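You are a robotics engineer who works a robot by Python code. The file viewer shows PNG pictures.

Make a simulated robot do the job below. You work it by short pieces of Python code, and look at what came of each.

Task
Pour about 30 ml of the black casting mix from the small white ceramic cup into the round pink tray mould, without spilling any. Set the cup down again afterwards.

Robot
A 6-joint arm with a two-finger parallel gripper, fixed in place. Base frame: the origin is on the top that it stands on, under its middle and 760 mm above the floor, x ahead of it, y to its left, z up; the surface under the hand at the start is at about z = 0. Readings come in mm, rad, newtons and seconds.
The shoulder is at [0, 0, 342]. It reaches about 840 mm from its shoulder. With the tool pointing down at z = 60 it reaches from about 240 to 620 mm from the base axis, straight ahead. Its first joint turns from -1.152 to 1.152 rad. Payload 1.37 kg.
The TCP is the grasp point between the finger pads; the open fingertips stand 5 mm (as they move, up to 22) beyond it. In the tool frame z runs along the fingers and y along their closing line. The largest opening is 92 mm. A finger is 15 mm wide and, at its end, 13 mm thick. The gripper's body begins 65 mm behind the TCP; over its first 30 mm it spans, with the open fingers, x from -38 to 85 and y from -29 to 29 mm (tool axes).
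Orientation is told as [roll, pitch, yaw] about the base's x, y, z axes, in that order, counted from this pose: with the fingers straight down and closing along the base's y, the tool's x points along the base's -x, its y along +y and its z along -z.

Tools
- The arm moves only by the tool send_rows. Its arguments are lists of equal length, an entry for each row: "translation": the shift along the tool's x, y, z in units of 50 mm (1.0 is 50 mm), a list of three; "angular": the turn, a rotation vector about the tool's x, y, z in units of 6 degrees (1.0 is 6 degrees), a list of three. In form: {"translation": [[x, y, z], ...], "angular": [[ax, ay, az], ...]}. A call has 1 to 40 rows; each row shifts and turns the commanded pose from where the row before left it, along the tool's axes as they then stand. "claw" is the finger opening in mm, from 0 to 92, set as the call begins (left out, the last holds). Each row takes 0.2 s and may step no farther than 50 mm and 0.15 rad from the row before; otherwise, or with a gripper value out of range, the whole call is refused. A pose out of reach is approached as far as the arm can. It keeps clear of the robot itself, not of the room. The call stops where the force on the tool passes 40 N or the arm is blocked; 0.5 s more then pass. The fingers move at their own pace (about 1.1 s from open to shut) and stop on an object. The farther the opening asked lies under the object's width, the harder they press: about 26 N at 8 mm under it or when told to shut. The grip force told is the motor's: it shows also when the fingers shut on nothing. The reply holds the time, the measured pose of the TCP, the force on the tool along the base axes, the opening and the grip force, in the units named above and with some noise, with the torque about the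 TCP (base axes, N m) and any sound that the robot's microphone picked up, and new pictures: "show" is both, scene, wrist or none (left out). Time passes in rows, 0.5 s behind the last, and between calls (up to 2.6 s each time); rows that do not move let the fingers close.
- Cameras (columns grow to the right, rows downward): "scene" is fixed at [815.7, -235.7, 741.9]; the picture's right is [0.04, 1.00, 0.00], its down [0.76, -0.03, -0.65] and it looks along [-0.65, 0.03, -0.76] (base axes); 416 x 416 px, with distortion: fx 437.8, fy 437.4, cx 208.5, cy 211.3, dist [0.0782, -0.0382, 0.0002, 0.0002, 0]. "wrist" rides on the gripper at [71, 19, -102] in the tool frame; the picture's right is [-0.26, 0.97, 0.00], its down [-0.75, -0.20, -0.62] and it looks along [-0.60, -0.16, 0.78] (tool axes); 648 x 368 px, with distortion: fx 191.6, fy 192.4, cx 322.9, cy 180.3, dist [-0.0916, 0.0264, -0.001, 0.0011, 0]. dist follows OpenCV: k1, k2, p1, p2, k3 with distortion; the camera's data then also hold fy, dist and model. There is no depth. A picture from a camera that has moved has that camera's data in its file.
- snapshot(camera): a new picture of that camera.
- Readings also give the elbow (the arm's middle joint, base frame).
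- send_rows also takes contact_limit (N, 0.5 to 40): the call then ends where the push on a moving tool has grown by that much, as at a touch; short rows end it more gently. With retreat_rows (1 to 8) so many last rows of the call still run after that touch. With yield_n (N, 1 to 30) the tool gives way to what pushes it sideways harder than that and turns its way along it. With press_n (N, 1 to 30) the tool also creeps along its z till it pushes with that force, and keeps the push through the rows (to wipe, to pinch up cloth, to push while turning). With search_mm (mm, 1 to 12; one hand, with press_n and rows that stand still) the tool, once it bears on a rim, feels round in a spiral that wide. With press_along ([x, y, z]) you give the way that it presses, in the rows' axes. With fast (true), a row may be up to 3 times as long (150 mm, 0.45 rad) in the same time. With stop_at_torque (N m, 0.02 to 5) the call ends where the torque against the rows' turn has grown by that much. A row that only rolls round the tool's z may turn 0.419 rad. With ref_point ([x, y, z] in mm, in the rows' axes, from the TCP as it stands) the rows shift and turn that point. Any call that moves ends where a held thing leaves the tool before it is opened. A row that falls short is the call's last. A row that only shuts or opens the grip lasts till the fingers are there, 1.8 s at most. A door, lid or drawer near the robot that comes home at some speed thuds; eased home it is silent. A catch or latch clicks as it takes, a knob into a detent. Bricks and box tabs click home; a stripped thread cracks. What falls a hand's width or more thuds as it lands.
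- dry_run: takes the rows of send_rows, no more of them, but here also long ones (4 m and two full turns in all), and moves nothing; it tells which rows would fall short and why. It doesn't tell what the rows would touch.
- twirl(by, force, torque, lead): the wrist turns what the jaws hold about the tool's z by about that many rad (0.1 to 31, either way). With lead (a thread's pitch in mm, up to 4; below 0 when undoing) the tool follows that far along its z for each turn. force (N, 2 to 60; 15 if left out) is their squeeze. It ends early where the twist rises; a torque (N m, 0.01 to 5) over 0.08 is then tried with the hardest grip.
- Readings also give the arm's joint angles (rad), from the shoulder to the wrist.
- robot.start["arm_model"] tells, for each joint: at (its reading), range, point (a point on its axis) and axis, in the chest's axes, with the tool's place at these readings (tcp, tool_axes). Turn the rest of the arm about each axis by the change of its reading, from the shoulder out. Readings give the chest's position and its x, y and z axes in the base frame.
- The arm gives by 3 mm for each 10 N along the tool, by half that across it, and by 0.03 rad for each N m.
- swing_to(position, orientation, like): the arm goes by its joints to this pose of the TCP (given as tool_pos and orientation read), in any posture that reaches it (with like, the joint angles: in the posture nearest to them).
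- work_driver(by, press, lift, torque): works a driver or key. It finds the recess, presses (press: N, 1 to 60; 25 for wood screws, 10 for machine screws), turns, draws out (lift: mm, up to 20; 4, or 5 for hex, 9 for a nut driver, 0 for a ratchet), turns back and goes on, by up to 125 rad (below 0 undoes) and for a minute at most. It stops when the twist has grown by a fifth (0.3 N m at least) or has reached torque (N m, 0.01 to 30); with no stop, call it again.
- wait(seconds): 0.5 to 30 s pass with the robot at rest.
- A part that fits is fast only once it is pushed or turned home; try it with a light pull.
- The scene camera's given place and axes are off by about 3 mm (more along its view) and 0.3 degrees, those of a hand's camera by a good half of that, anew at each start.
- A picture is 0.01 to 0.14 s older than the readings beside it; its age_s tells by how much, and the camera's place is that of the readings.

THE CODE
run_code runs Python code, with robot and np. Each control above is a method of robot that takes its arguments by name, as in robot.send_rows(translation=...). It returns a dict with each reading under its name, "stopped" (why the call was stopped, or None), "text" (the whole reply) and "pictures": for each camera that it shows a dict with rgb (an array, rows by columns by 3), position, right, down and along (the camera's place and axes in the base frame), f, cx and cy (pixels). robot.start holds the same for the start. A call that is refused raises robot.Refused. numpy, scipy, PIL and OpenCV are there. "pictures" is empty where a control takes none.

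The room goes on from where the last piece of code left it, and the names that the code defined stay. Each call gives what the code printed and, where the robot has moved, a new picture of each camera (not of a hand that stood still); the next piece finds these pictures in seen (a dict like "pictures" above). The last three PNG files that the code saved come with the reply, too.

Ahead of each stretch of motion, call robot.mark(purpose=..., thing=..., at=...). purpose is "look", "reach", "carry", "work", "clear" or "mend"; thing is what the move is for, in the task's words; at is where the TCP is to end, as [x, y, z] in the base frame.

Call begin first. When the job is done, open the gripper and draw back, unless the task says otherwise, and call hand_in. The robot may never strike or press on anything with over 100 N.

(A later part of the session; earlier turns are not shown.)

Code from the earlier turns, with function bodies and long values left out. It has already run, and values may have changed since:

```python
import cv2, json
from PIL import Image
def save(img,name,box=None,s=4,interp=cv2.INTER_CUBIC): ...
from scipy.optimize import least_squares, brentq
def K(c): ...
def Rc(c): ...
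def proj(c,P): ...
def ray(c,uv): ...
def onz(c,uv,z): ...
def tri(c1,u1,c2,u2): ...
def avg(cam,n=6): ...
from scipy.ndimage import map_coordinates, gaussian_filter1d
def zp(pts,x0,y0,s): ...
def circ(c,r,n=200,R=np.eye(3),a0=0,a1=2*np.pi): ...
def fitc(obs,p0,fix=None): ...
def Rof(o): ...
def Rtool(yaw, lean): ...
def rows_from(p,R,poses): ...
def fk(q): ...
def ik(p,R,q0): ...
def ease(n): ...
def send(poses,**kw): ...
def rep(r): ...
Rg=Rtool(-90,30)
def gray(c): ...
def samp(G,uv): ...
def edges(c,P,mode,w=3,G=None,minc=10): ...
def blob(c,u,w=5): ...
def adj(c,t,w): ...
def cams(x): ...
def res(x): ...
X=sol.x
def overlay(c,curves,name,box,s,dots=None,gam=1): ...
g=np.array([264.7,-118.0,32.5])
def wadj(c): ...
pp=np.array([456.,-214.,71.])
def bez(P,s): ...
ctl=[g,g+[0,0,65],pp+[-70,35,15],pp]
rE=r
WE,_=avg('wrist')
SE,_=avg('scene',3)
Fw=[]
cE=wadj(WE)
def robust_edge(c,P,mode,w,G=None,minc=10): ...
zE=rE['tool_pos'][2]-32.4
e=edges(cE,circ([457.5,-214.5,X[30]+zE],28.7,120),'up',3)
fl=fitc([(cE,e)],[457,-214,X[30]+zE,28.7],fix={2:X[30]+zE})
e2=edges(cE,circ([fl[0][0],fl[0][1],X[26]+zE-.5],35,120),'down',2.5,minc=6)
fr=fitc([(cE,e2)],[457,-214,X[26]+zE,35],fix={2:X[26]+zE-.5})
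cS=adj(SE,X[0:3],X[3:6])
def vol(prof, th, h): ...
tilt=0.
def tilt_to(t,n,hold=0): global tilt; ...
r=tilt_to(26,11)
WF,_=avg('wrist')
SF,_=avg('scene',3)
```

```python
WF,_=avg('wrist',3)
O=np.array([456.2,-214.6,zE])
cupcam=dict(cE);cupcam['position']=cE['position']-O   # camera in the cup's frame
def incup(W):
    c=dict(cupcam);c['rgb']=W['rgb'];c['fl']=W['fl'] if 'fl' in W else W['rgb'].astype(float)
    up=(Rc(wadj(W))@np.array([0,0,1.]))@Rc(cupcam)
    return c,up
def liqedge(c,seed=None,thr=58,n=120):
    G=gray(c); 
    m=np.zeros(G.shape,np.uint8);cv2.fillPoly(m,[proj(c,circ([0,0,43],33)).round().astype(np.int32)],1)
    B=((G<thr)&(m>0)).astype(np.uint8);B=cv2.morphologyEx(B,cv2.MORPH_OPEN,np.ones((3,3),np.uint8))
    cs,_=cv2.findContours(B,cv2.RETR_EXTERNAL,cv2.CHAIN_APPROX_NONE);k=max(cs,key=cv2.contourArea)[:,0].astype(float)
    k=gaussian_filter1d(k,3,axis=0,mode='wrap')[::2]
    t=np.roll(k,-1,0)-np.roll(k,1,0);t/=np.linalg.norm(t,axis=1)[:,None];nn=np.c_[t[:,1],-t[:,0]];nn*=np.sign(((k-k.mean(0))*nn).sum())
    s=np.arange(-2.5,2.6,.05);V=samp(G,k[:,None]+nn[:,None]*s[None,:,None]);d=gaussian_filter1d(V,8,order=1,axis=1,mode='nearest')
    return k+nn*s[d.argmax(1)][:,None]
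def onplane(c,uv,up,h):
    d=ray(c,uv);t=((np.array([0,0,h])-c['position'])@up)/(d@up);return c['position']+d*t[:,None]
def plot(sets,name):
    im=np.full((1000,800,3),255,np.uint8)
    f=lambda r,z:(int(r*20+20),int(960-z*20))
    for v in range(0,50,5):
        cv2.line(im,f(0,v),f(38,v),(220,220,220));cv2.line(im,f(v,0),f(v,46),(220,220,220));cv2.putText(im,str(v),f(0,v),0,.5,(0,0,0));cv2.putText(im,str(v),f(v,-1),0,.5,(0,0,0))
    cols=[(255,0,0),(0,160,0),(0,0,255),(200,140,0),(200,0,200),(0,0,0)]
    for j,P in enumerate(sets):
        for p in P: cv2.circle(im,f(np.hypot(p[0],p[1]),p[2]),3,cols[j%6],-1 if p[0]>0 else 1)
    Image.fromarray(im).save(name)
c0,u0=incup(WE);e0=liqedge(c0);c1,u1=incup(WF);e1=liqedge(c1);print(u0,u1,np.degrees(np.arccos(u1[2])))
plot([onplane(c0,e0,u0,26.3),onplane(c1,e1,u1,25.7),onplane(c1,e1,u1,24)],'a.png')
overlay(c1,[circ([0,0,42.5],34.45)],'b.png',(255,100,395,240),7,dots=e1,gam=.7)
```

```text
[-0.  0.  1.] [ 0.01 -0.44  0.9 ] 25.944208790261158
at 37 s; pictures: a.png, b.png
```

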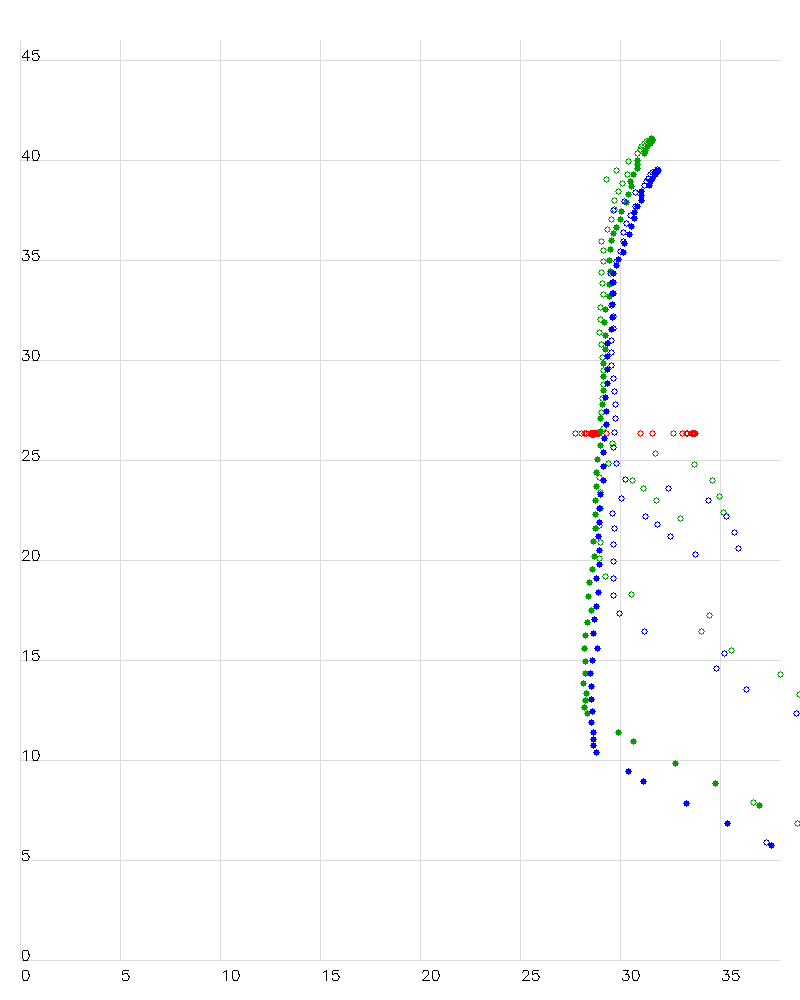

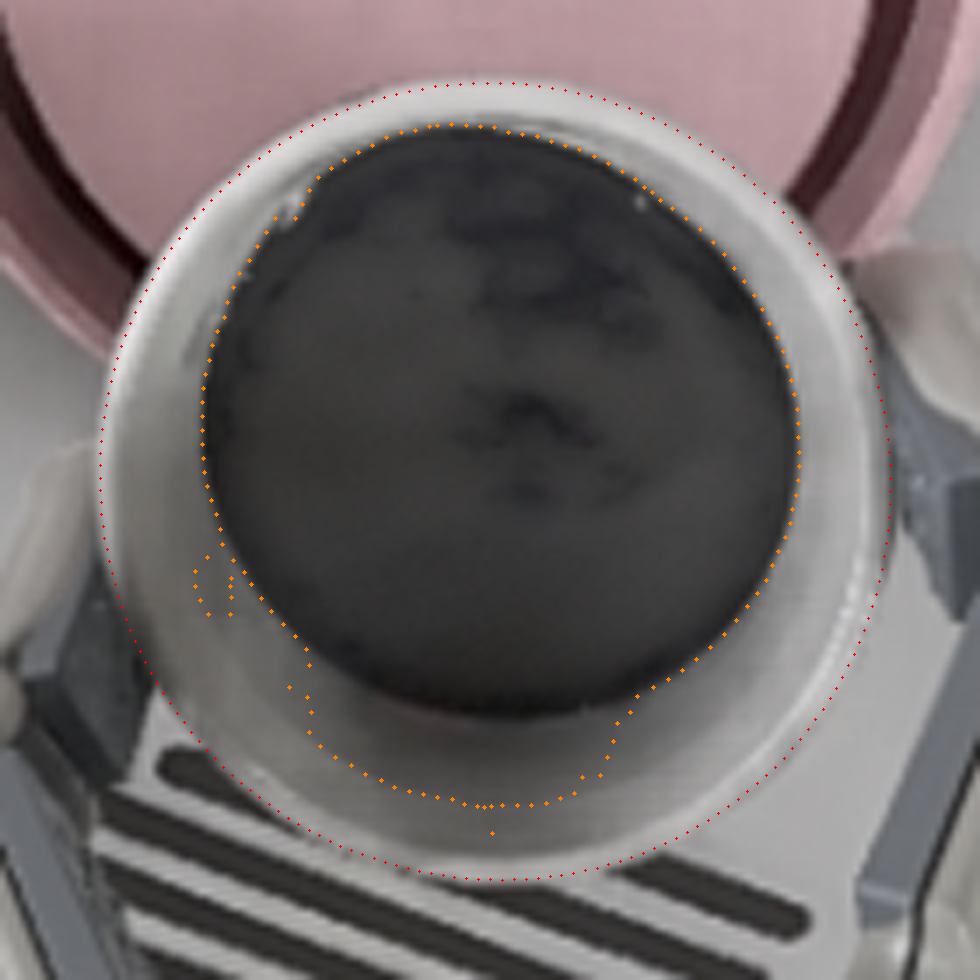

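```python
def liqedge(c,cen,r0=22,r1=56,n=120):
    G=gray(c);L=np.log(G+15)
    a=np.arange(n)*2*np.pi/n;s=np.arange(r0,r1,.1);D=np.c_[np.cos(a),np.sin(a)]
    uv=np.array(cen)+D[:,None]*s[None,:,None]
    V=samp(G,uv);d=gaussian_filter1d(samp(L,uv),5,order=1,axis=1,mode='nearest');dl=gaussian_filter1d(V,4,order=1,axis=1,mode='nearest')
    inner=np.roll(V,15,1);d=d*(inner<48)
    sc=np.vstack([d,d,d]);acc=sc[0].copy();bp=[];ks=np.arange(-12,13)
    for row in sc[1:]:
        M=np.array([np.roll(acc,k)-0.00015*k*k for k in ks]);j=M.argmax(0);bp.append(ks[j]);acc=M.max(0)+row
    i=acc.argmax();path=[i]
    for b in bp[::-1]: i=(i-b[i])%len(s);path.append(i)
    path=np.array(path[::-1])[n:2*n]
    out=[]
    for k,i in enumerate(path):
        lo=max(i-6,0);out.append(uv[k,lo+dl[k,lo:i+7].argmax()])
    return np.array(out)
e0=liqedge(c0,(327,166));e1=liqedge(c1,(326,160))
plot([onplane(c0,e0,u0,26.3),onplane(c1,e1,u1,26.0)],'a.png')
def crest(prof,t): return max(z-r*np.tan(np.radians(t)) for z,r in prof if z>30)
top=[(26.3,28.7),(35,29.2),(39,30.3),(41,31.3),(42.5,32.3),(43,33.3)]
for low in ([(4,24),(5,26.3),(7,27.5),(12,28.1)],[(7,22),(8,25.5),(10,27.5),(12,28.1)]):
    prof=low+top
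    V0=vol(prof,0,26.3);print(round(V0,1),brentq(lambda h:vol(prof,26,h)-V0,10,40),[(t,float(round(V0-vol(prof,t,crest(prof,t)),1))) for t in range(26,52,2)])
```

```text
54.9 26.086877548171273 [(26, -1.8), (28, 1.9), (30, 5.6), (32, 9.4), (34, 13.3), (36, 17.0), (38, 20.6), (40, 24.0), (42, 27.0), (44, 29.9), (46, 32.5), (48, 35.0), (50, 37.2)]
47.3 26.086875842738678 [(26, -1.8), (28, 1.9), (30, 5.5), (32, 9.2), (34, 12.8), (36, 16.1), (38, 19.2), (40, 22.1), (42, 24.7), (44, 27.1), (46, 29.3), (48, 31.3), (50, 33.2)]
at 37 s; pictures: a.png
```

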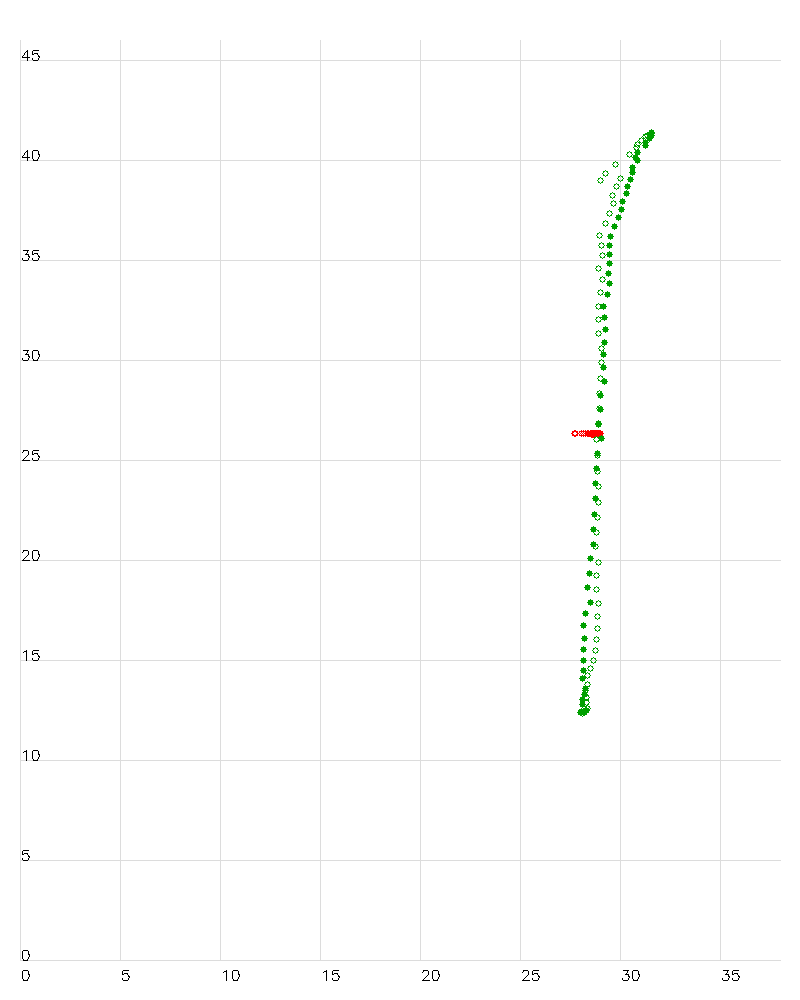

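```python
r=tilt_to(41.5,20);rep(r)
seq=[]
for i in range(10):
    s=robot.snapshot(camera='wrist');seq.append(s['pictures']['wrist'])
    if i==0: S1=robot.snapshot(camera='scene')['pictures']['scene']
print(s.keys())
M=np.hstack([seq[i]['rgb'][0:240,230:410] for i in (0,2,5,9)])
save(M,'a.png',s=2.2)
save(S1['rgb'],'c.png',(170,260,290,370),s=7)
save(seq[-1]['rgb'],'b.png',(245,70,405,240),s=6)
```

```text
time_s: 44.6
tool_pos: [456.3, -213.3, 72.6]
orientation: [-0.002, -0.198, -1.572]
ft_force: [1.1, 0.1, -1.4]
torque: [0.04, 0.0, 0.02]
finger_gap: 68.7
grip_force: 25.7
joint angles: [0.367, 1.052, 0.0, 1.587, -0.417, 0.469, 1.574]
elbow: [308.3, -117.7, 491.8]
joints allow a turn about the tool's z of: [1.396, -4.538]
chest position: [0.5, -0.3, 340.8]
chest axes: [[1.0, 0.0, 0.0], [0.0, 1.0, 0.0], [0.0, 0.0, 1.0]]
err [0.3 0.7 1.6] [ 0.16  0.11 -0.09]
dict_keys(['stopped', 'text', 'taken', 'pictures'])
at 47 s; pictures: scene, wrist, a.png, c.png, b.png
```

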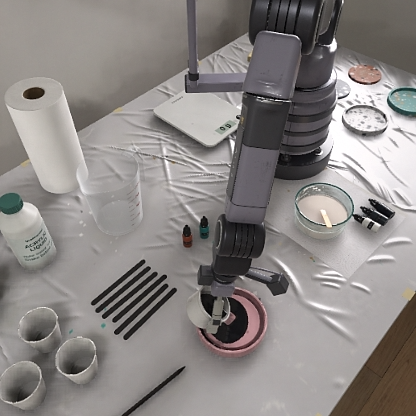

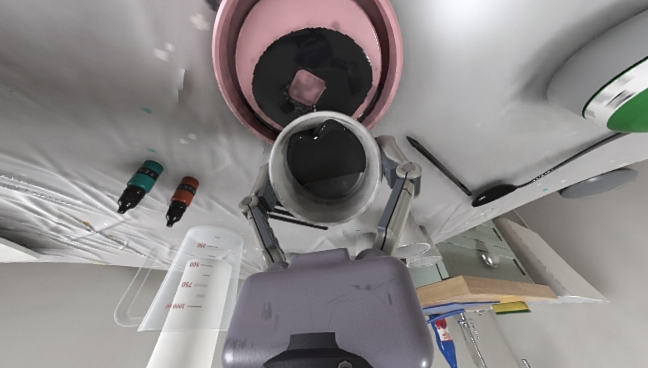

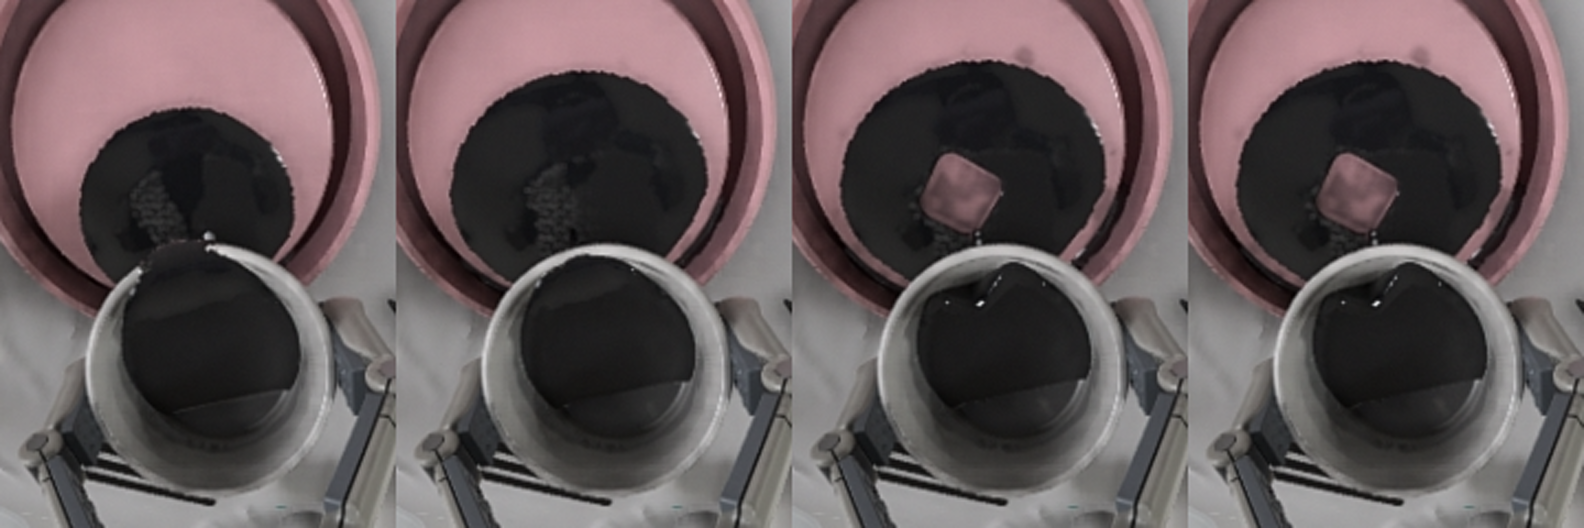

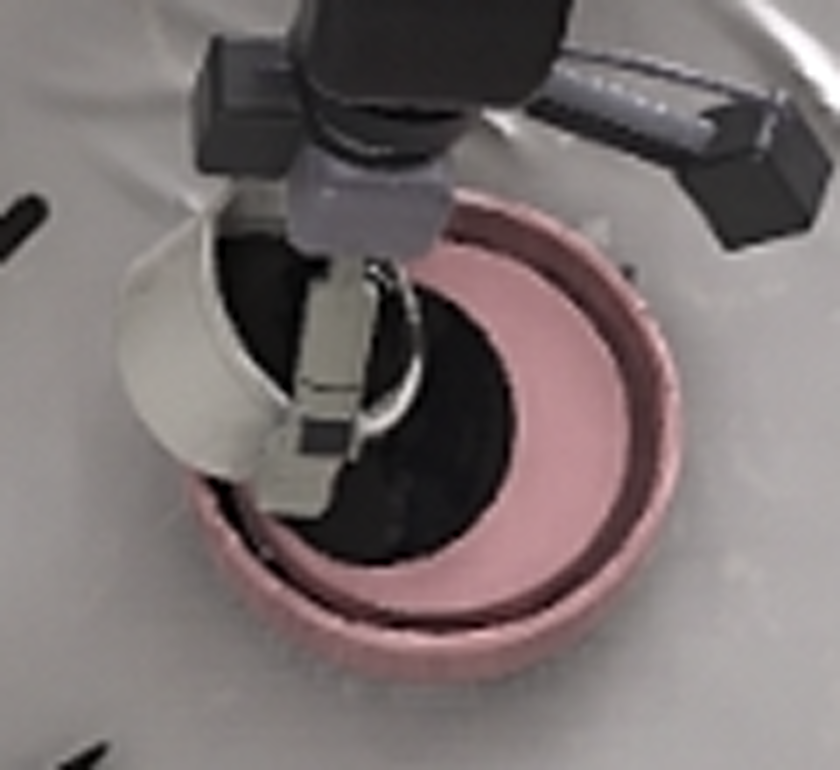

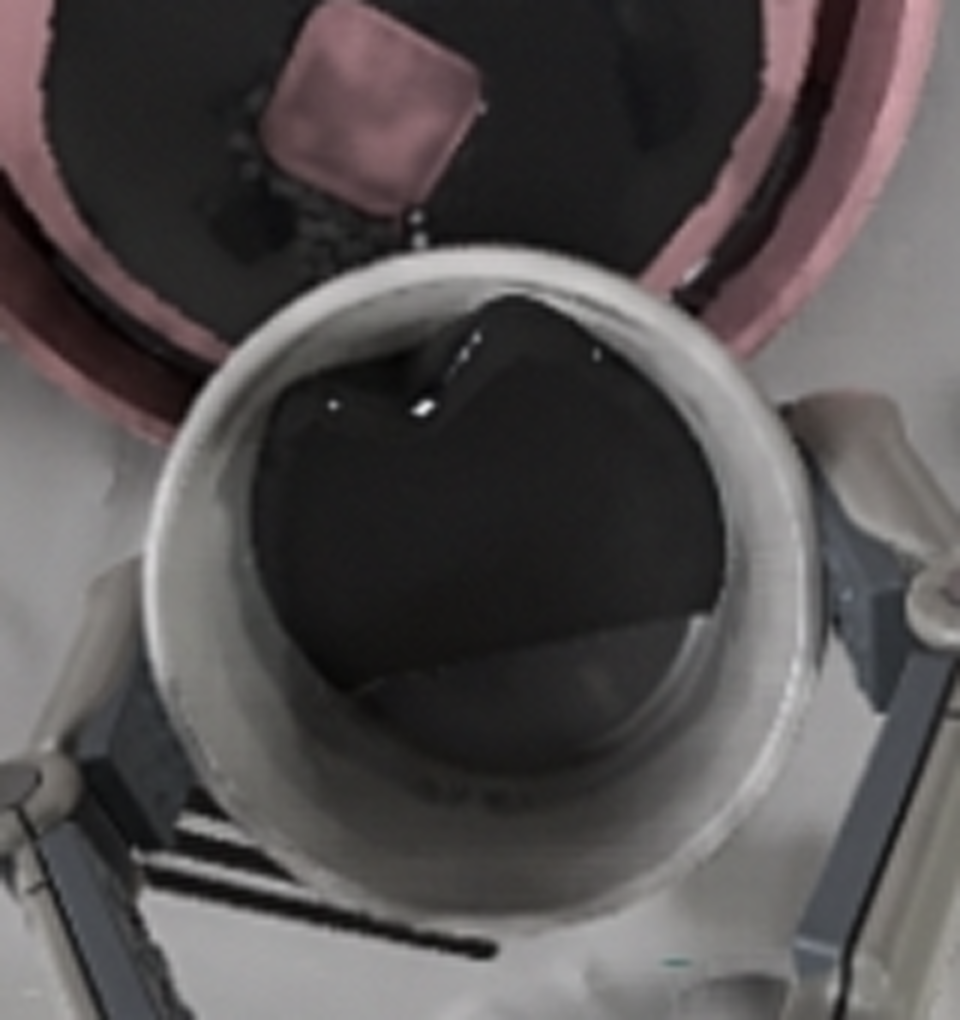

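```python
Fw2=[]
for i in range(2):
    r=robot.wait(seconds=6);Fw2.append(r['mean force']);print(r['mean force'],r['time_s'],r['orientation'])
WG,_=avg('wrist',5);SG,_=avg('scene',3)
c2,u2=incup(WG);print(u2,np.degrees(np.arccos(u2[2])))
overlay(c2,[circ([0,0,42.5],34.45)],'b.png',(255,100,395,240),7,gam=.6)
save(SG['rgb'],'c.png',(170,260,290,370),s=8)
cc,_=incup(seq[2]);overlay(cc,[circ([0,0,42.5],34.45)],'a.png',(255,100,395,240),7,gam=.6)
```

```text
[-0.07, 0.02, -1.25] 53.2 [-0.002, -0.198, -1.572]
[0.1, 0.02, -1.29] 59.6 [-0.002, -0.198, -1.572]
[ 0.   -0.66  0.75] 41.21032254348086
at 62 s; pictures: scene, wrist, b.png, c.png, a.png
```

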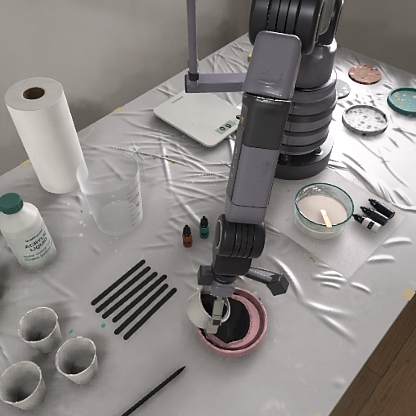

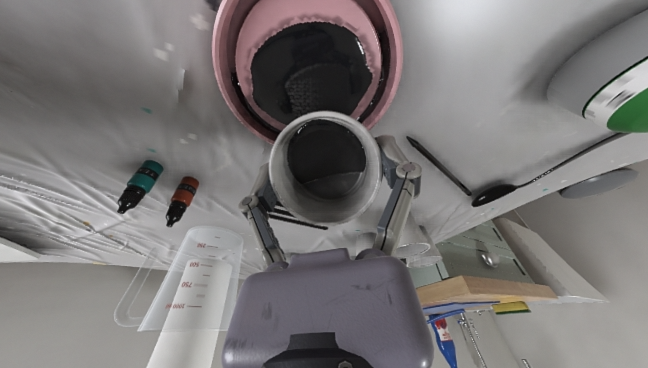

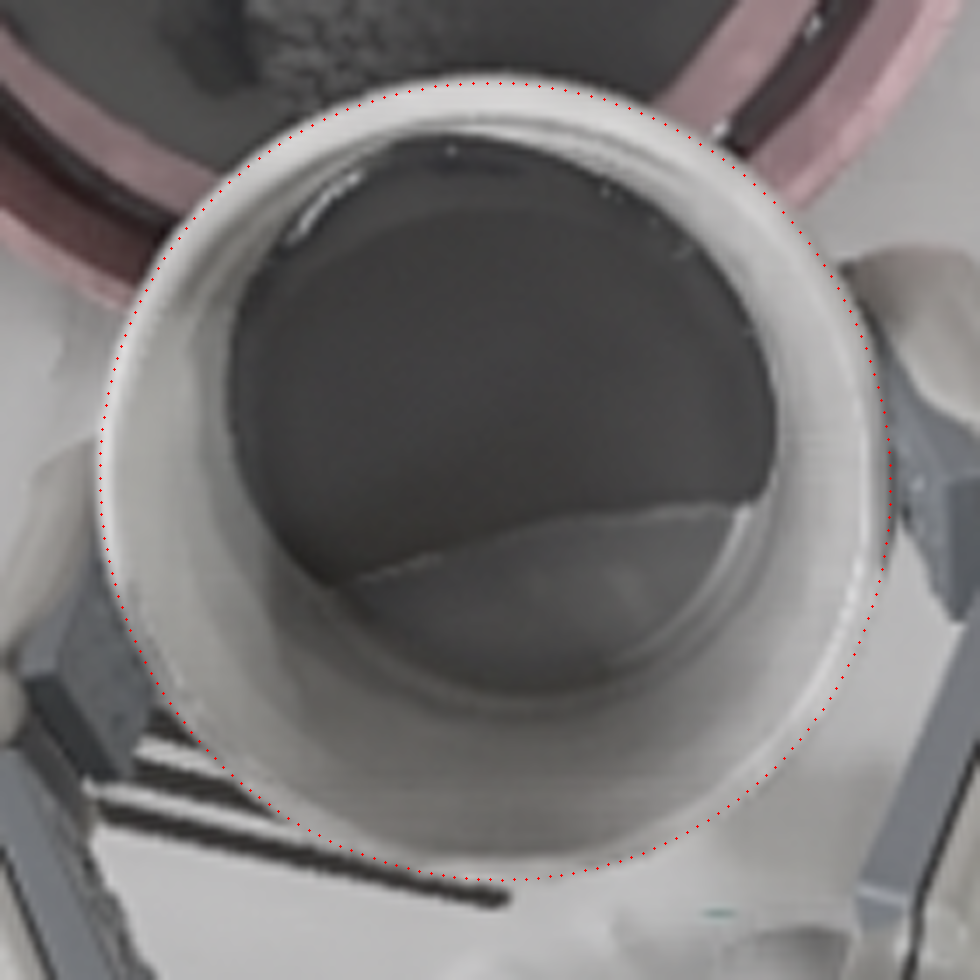

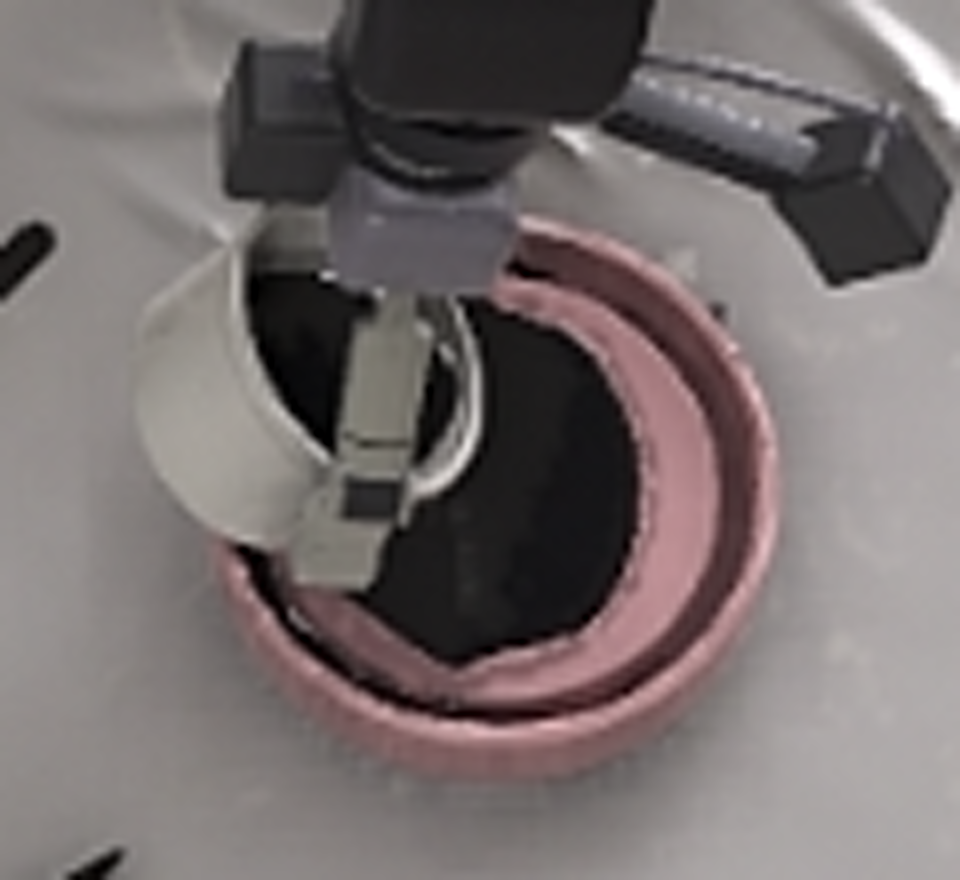

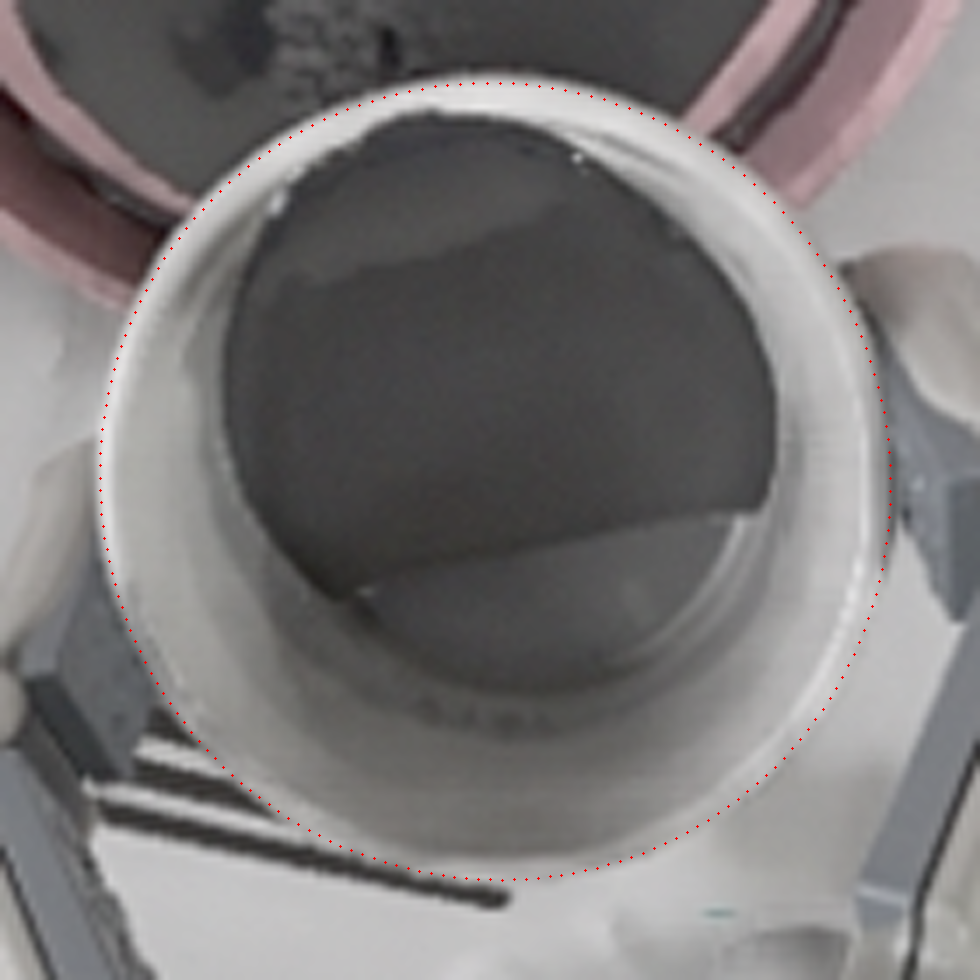

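```python
e2=liqedge(c2,(326,150),r0=16,r1=48);e3=liqedge(cc,(326,150),r0=16,r1=48)
ch2=zp([(350,580),(420,559),(490,537),(560,516),(630,508),(700,505)],255,100,7)
ch3=zp([(370,590),(430,572),(500,556),(570,540),(640,523),(720,515)],255,100,7)
th=41.2
for h in (12,13,14,15):
    print(h,onplane(c2,ch2,u2,h)[:,2],onplane(c2,ch3,u2,h)[:,2])
plot([onplane(c0,e0,u0,26.3),onplane(c1,e1,u1,26.1),onplane(c2,e2,u2,13),onplane(c2,e3,u2,14.2)],'a.png')
for zf in (4,5,6,7):
    prof=[(zf,24),(zf+1,26.3),(zf+3,27.5),(12,28.1)]+top;V0=vol(prof,0,26.3)
    print(zf,round(V0,1),[(h,float(round(V0-vol(prof,th,h),1))) for h in (12,13,14,15)])
overlay(c2,[circ([0,0,5],25),circ([0,0,12],28.1)],'b.png',(255,100,395,240),7,gam=.6,dots=e2)
```

```text
12 [3.85 4.51 5.27 5.9  5.12 3.81] [2.2  2.8  2.92 3.03 3.25 2.23]
13 [4.97 5.63 6.38 7.   6.24 4.93] [3.34 3.93 4.05 4.16 4.38 3.37]
14 [6.1  6.75 7.5  8.11 7.35 6.06] [4.47 5.06 5.18 5.29 5.51 4.51]
15 [7.22 7.87 8.61 9.22 8.46 7.18] [5.61 6.2  6.31 6.42 6.63 5.64]
4 54.9 [(12, 30.1), (13, 28.2), (14, 26.3), (15, 24.3)]
5 52.5 [(12, 29.3), (13, 27.5), (14, 25.6), (15, 23.7)]
6 50.1 [(12, 28.5), (13, 26.8), (14, 24.9), (15, 23.0)]
7 47.6 [(12, 27.6), (13, 25.9), (14, 24.2), (15, 22.4)]
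at 62 s; pictures: a.png, b.png
```

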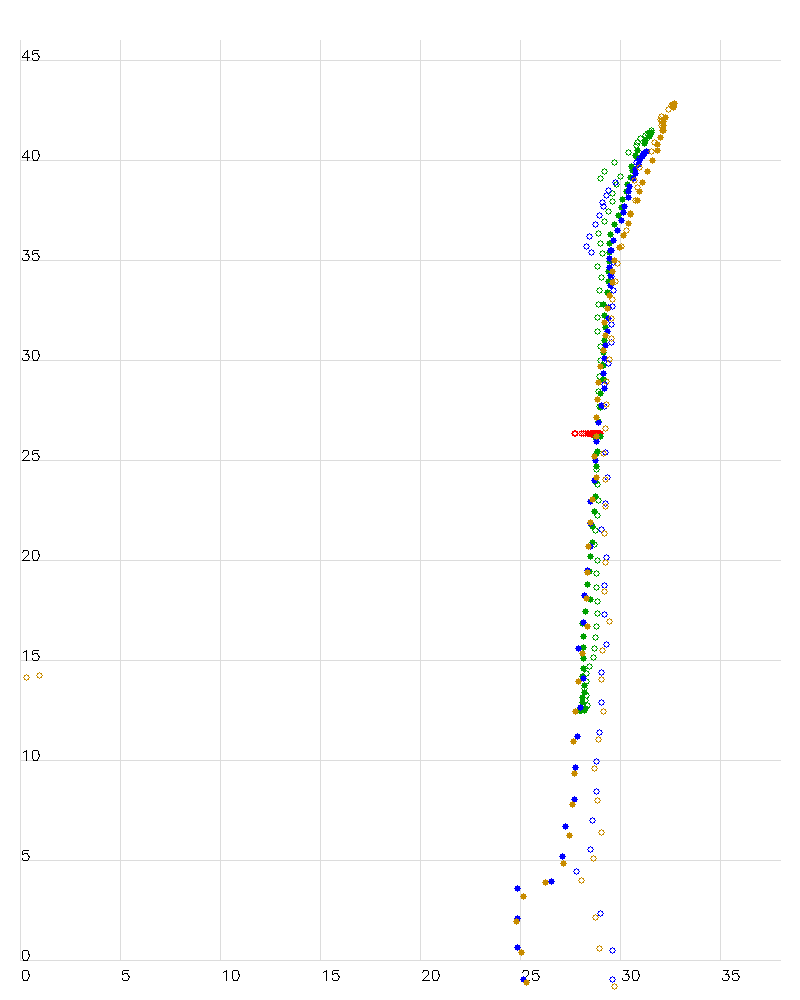

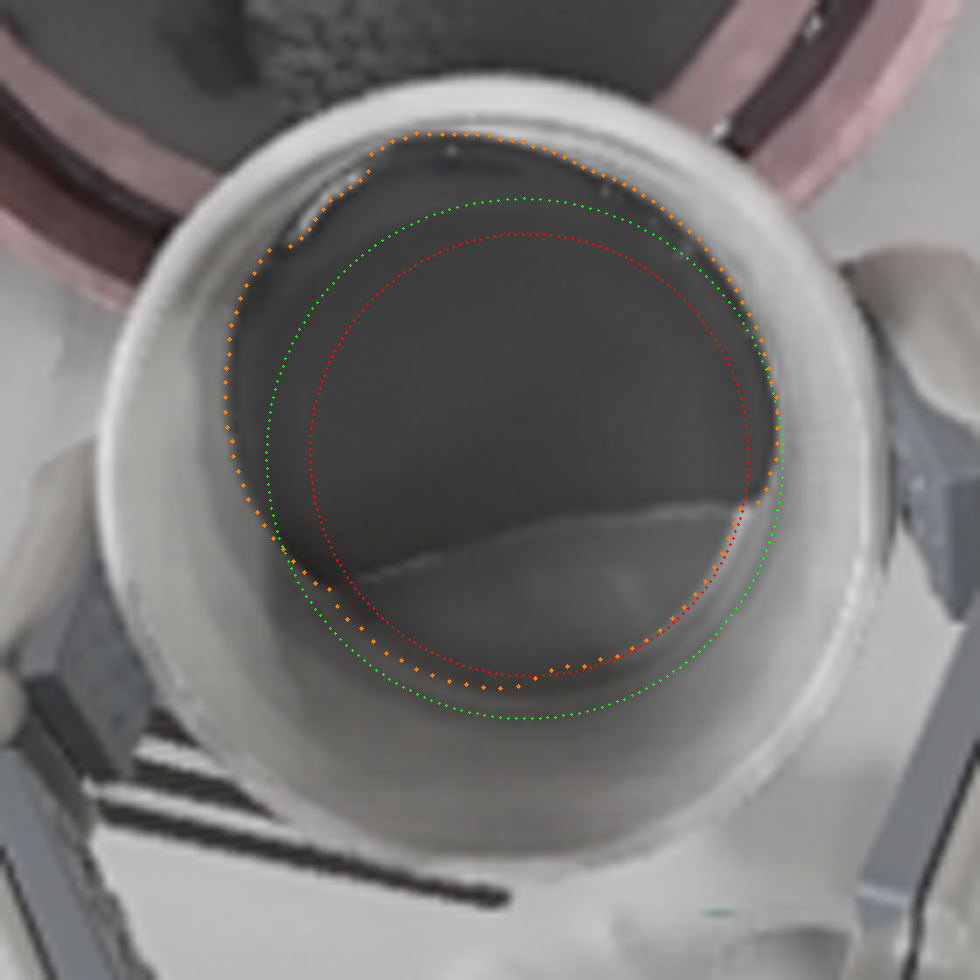

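```python
r=tilt_to(44.6,5);rep(r)
seq2=[robot.snapshot(camera='wrist')['pictures']['wrist'] for i in range(4)]
Fw3=[]
for i in range(2):
    r=robot.wait(seconds=5);Fw3.append(r['mean force']);print(r['mean force'],r['time_s'],r['orientation'])
WH,_=avg('wrist',3)
c3,u3=incup(WH);print(u3,np.degrees(np.arccos(u3[2])))
save(np.hstack([a['rgb'][0:240,230:410] for a in seq2]),'a.png',s=2.2)
overlay(c3,[circ([0,0,42.5],34.45)],'b.png',(255,100,395,240),7,gam=.6)
cc3,_=incup(seq2[2]);overlay(cc3,[circ([0,0,42.5],34.45)],'c.png',(255,100,395,240),7,gam=.6)
```

```text
time_s: 63.2
tool_pos: [455.6, -214.2, 71.2]
orientation: [-0.003, -0.255, -1.569]
ft_force: [0.1, 0.2, -1.2]
torque: [0.04, 0.0, -0.01]
finger_gap: 68.7
grip_force: 25.8
joint angles: [0.346, 1.054, 0.0, 1.6, -0.557, 0.466, 1.721]
elbow: [304.6, -109.4, 494.6]
joints allow a turn about the tool's z of: [1.222, -4.712]
chest position: [0.5, -0.3, 340.8]
chest axes: [[1.0, 0.0, 0.0], [0.0, 1.0, 0.0], [0.0, 0.0, 1.0]]
err [-0.4 -0.2  0.2] [-0.01  0.17  0.06]
[0.0, 0.01, -1.18] 70.7 [-0.003, -0.254, -1.569]
[-0.04, 0.21, -1.25] 76.1 [-0.003, -0.254, -1.569]
[ 0.   -0.7   0.71] 44.52380332478033
at 76 s; pictures: scene, wrist, a.png, b.png, c.png
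```

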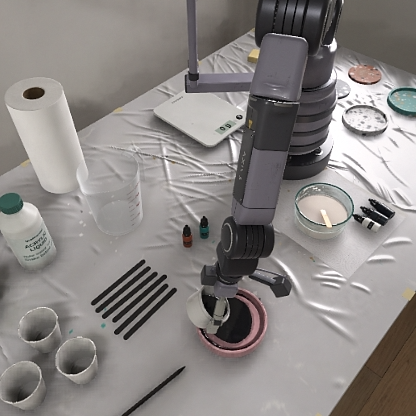

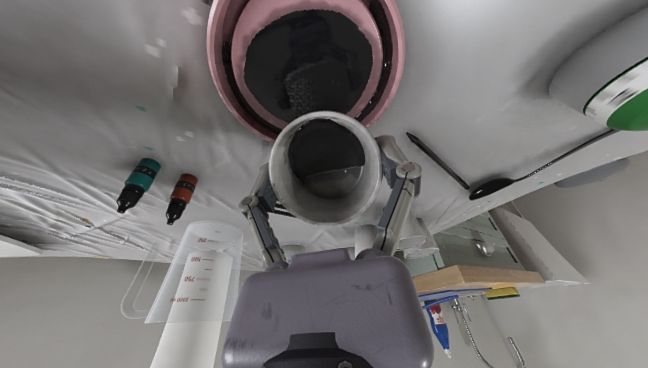

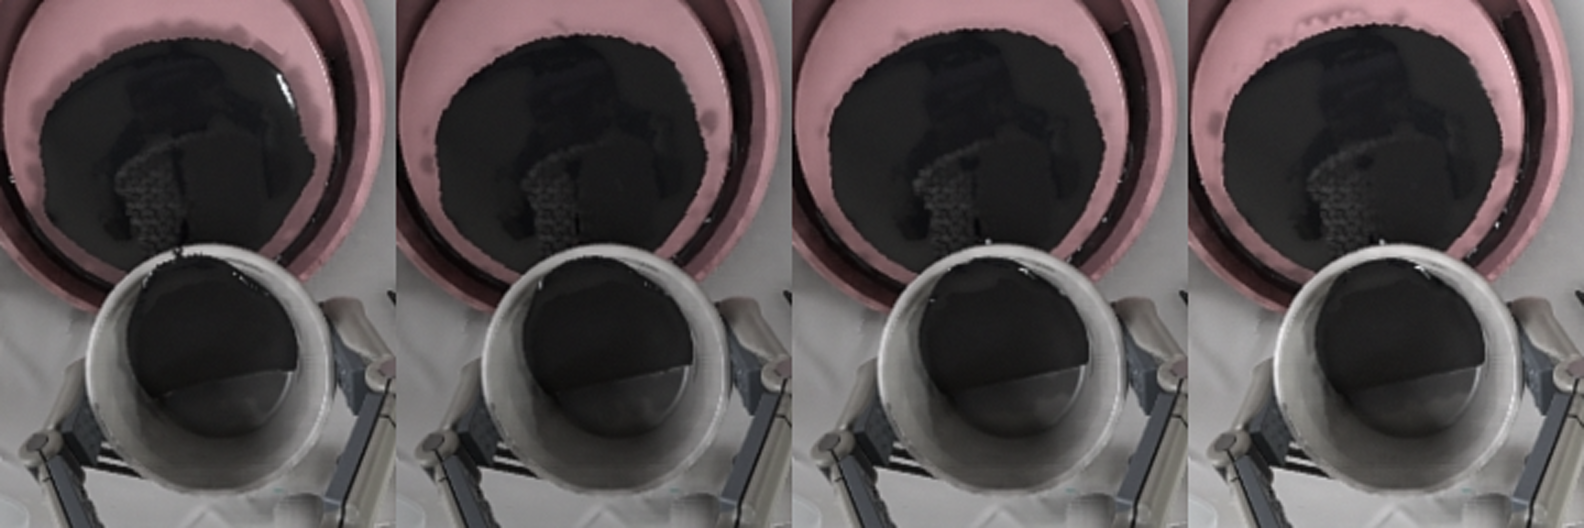

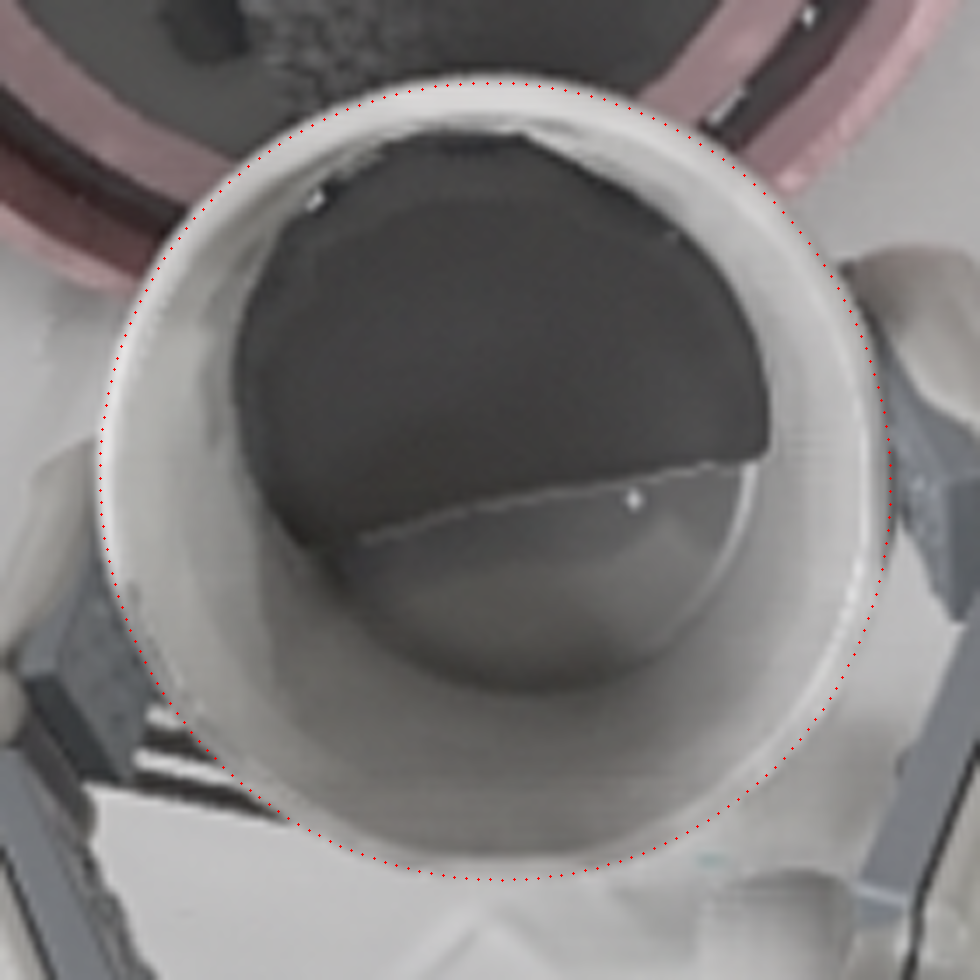

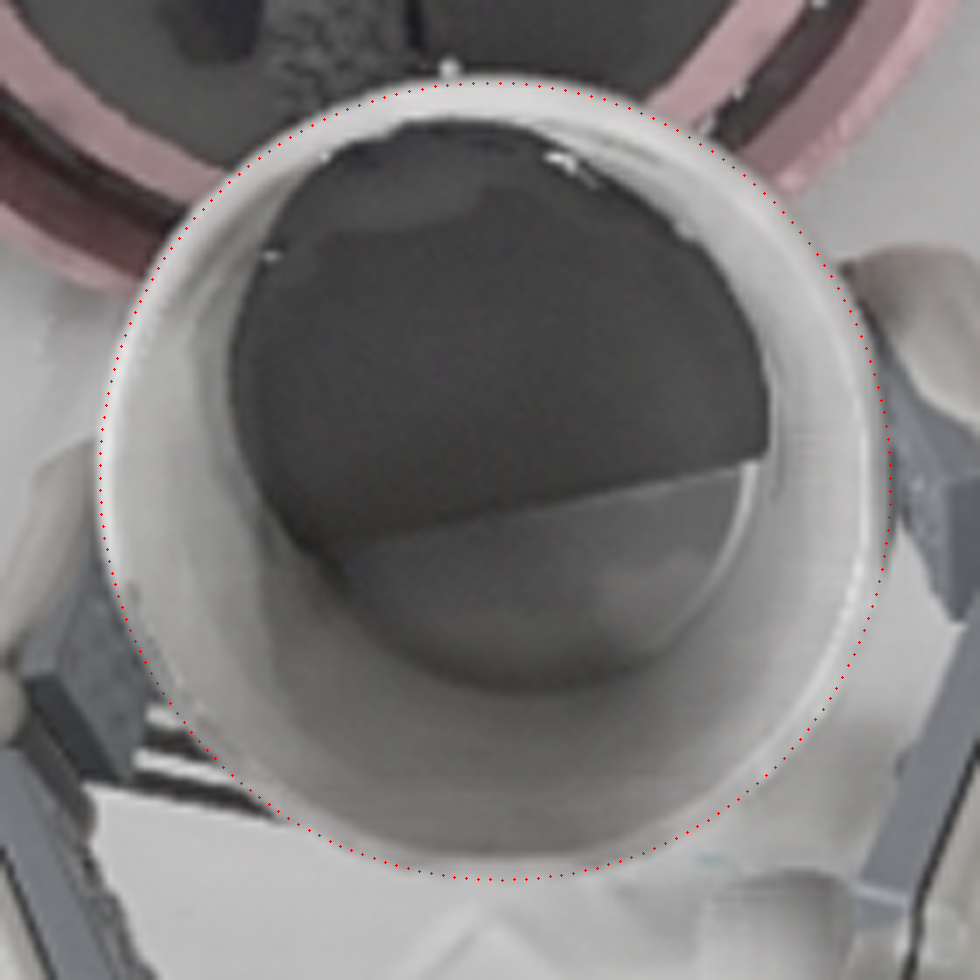

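```python
ch4=zp([(370,538),(440,515),(500,499),(570,487),(640,473),(710,463)],255,100,7)
ch5=zp([(370,543),(440,528),(500,514),(570,500),(640,485),(720,468)],255,100,7)
for h in (9,10,11):
    print(h,onplane(c3,ch4,u3,h)[:,2],onplane(c3,ch5,u3,h)[:,2])
e4=liqedge(c3,(326,148),r0=14,r1=46)
plot([onplane(c0,e0,u0,26.3),onplane(c1,e1,u1,26.1),onplane(c3,e4,u3,10)],'a.png')
for zf in (4,5,6):
    prof=[(zf,25),(zf+1,27),(zf+3,27.9),(12,28.2)]+top;V0=vol(prof,0,26.3)
    print(zf,round(V0,1),round(crest(prof,44.5),1),[(h,float(round(V0-vol(prof,44.5,h),1))) for h in (9,10,10.5,11)])
```

```text
9 [4.02 4.99 5.36 4.99 4.86 4.27] [3.39 3.39 3.54 3.42 3.42 3.42]
10 [5.12 6.09 6.46 6.09 5.97 5.38] [4.5  4.5  4.65 4.53 4.53 4.53]
11 [6.23 7.19 7.55 7.19 7.07 6.48] [5.62 5.62 5.76 5.64 5.65 5.64]
4 55.6 10.8 [(9, 33.8), (10, 32.2), (10.5, 31.3), (11, 30.5)]
5 53.1 10.8 [(9, 32.8), (10, 31.3), (10.5, 30.4), (11, 29.6)]
6 50.6 10.8 [(9, 31.8), (10, 30.3), (10.5, 29.5), (11, 28.7)]
at 76 s; pictures: a.png
```

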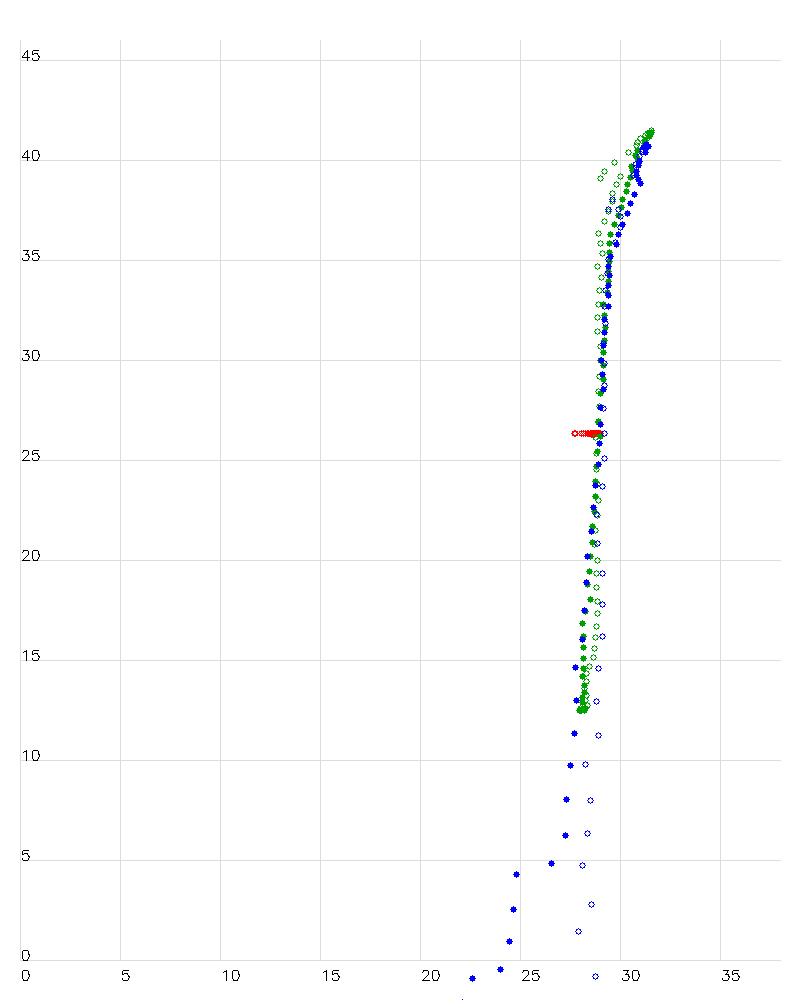

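```python
r=tilt_to(0,12);rep(r)
r=robot.wait(seconds=3);print(r['mean force'])
WI,_=avg('wrist',3)
c4,u4=incup(WI);e5=liqedge(c4,(328,166));print(u4)
prof=[(5,25),(6,27),(8,27.9),(12,28.15)]+top
for h in (12,13,14,15,16,17):
    f=fitc([(c4,e5)],[0,0,h,28],fix={2:h});print(h,f,np.interp(h,*np.array(prof).T),vol(prof,0,26.3)-vol(prof,0,h))
print(fitc([(c0,e0)],[0,0,26.3,28],fix={2:26.3}))
overlay(c4,[circ([0,0,42.5],34.45)],'b.png',(235,40,415,240),5,gam=.7,dots=e5)
```

```text
time_s: 78.8
tool_pos: [454.4, -214.5, 72.2]
orientation: [-0.003, 0.526, -1.569]
ft_force: [0.3, -0.1, -0.8]
torque: [-0.01, 0.0, -0.01]
finger_gap: 68.7
grip_force: 26.5
joint angles: [0.6, 1.225, 0.0, 1.218, 0.487, 1.072, 0.653]
elbow: [288.2, -197.6, 437.1]
joints allow a turn about the tool's z of: [2.269, -3.665]
chest position: [0.5, -0.3, 340.8]
chest axes: [[1.0, 0.0, 0.0], [0.0, 1.0, 0.0], [0.0, 0.0, 1.0]]
err [-1.6 -0.5  1.2] [0.14 0.15 0.19]
[-0.09, 0.13, -1.17]
[0. 0. 1.]
12 (array([-0.56, -0.28, 12.  , 28.37]), np.float64(0.11467453338021455)) 28.15 36.29948018185115
13 (array([-0.42, -0.21, 13.  , 28.17]), np.float64(0.1138754440525304)) 28.18846153846154 33.80660918806525
14 (array([-0.29, -0.14, 14.  , 27.97]), np.float64(0.11307639361083853)) 28.226923076923075 31.306925594702257
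15 (array([-0.16, -0.07, 15.  , 27.77]), np.float64(0.11227738230680111)) 28.265384615384615 28.800420666580514
16 (array([-0.03, -0.  , 16.  , 27.58]), np.float64(0.11147840979373286)) 28.303846153846152 26.28708510909085
17 (array([ 0.1 ,  0.07, 17.  , 27.38]), np.float64(0.1106794761395524)) 28.342307692307692 23.766909627624077
(array([ 0.08, -0.1 , 26.3 , 28.73]), np.float64(0.16587790904732835))
at 82 s; pictures: scene, wrist, b.png
```

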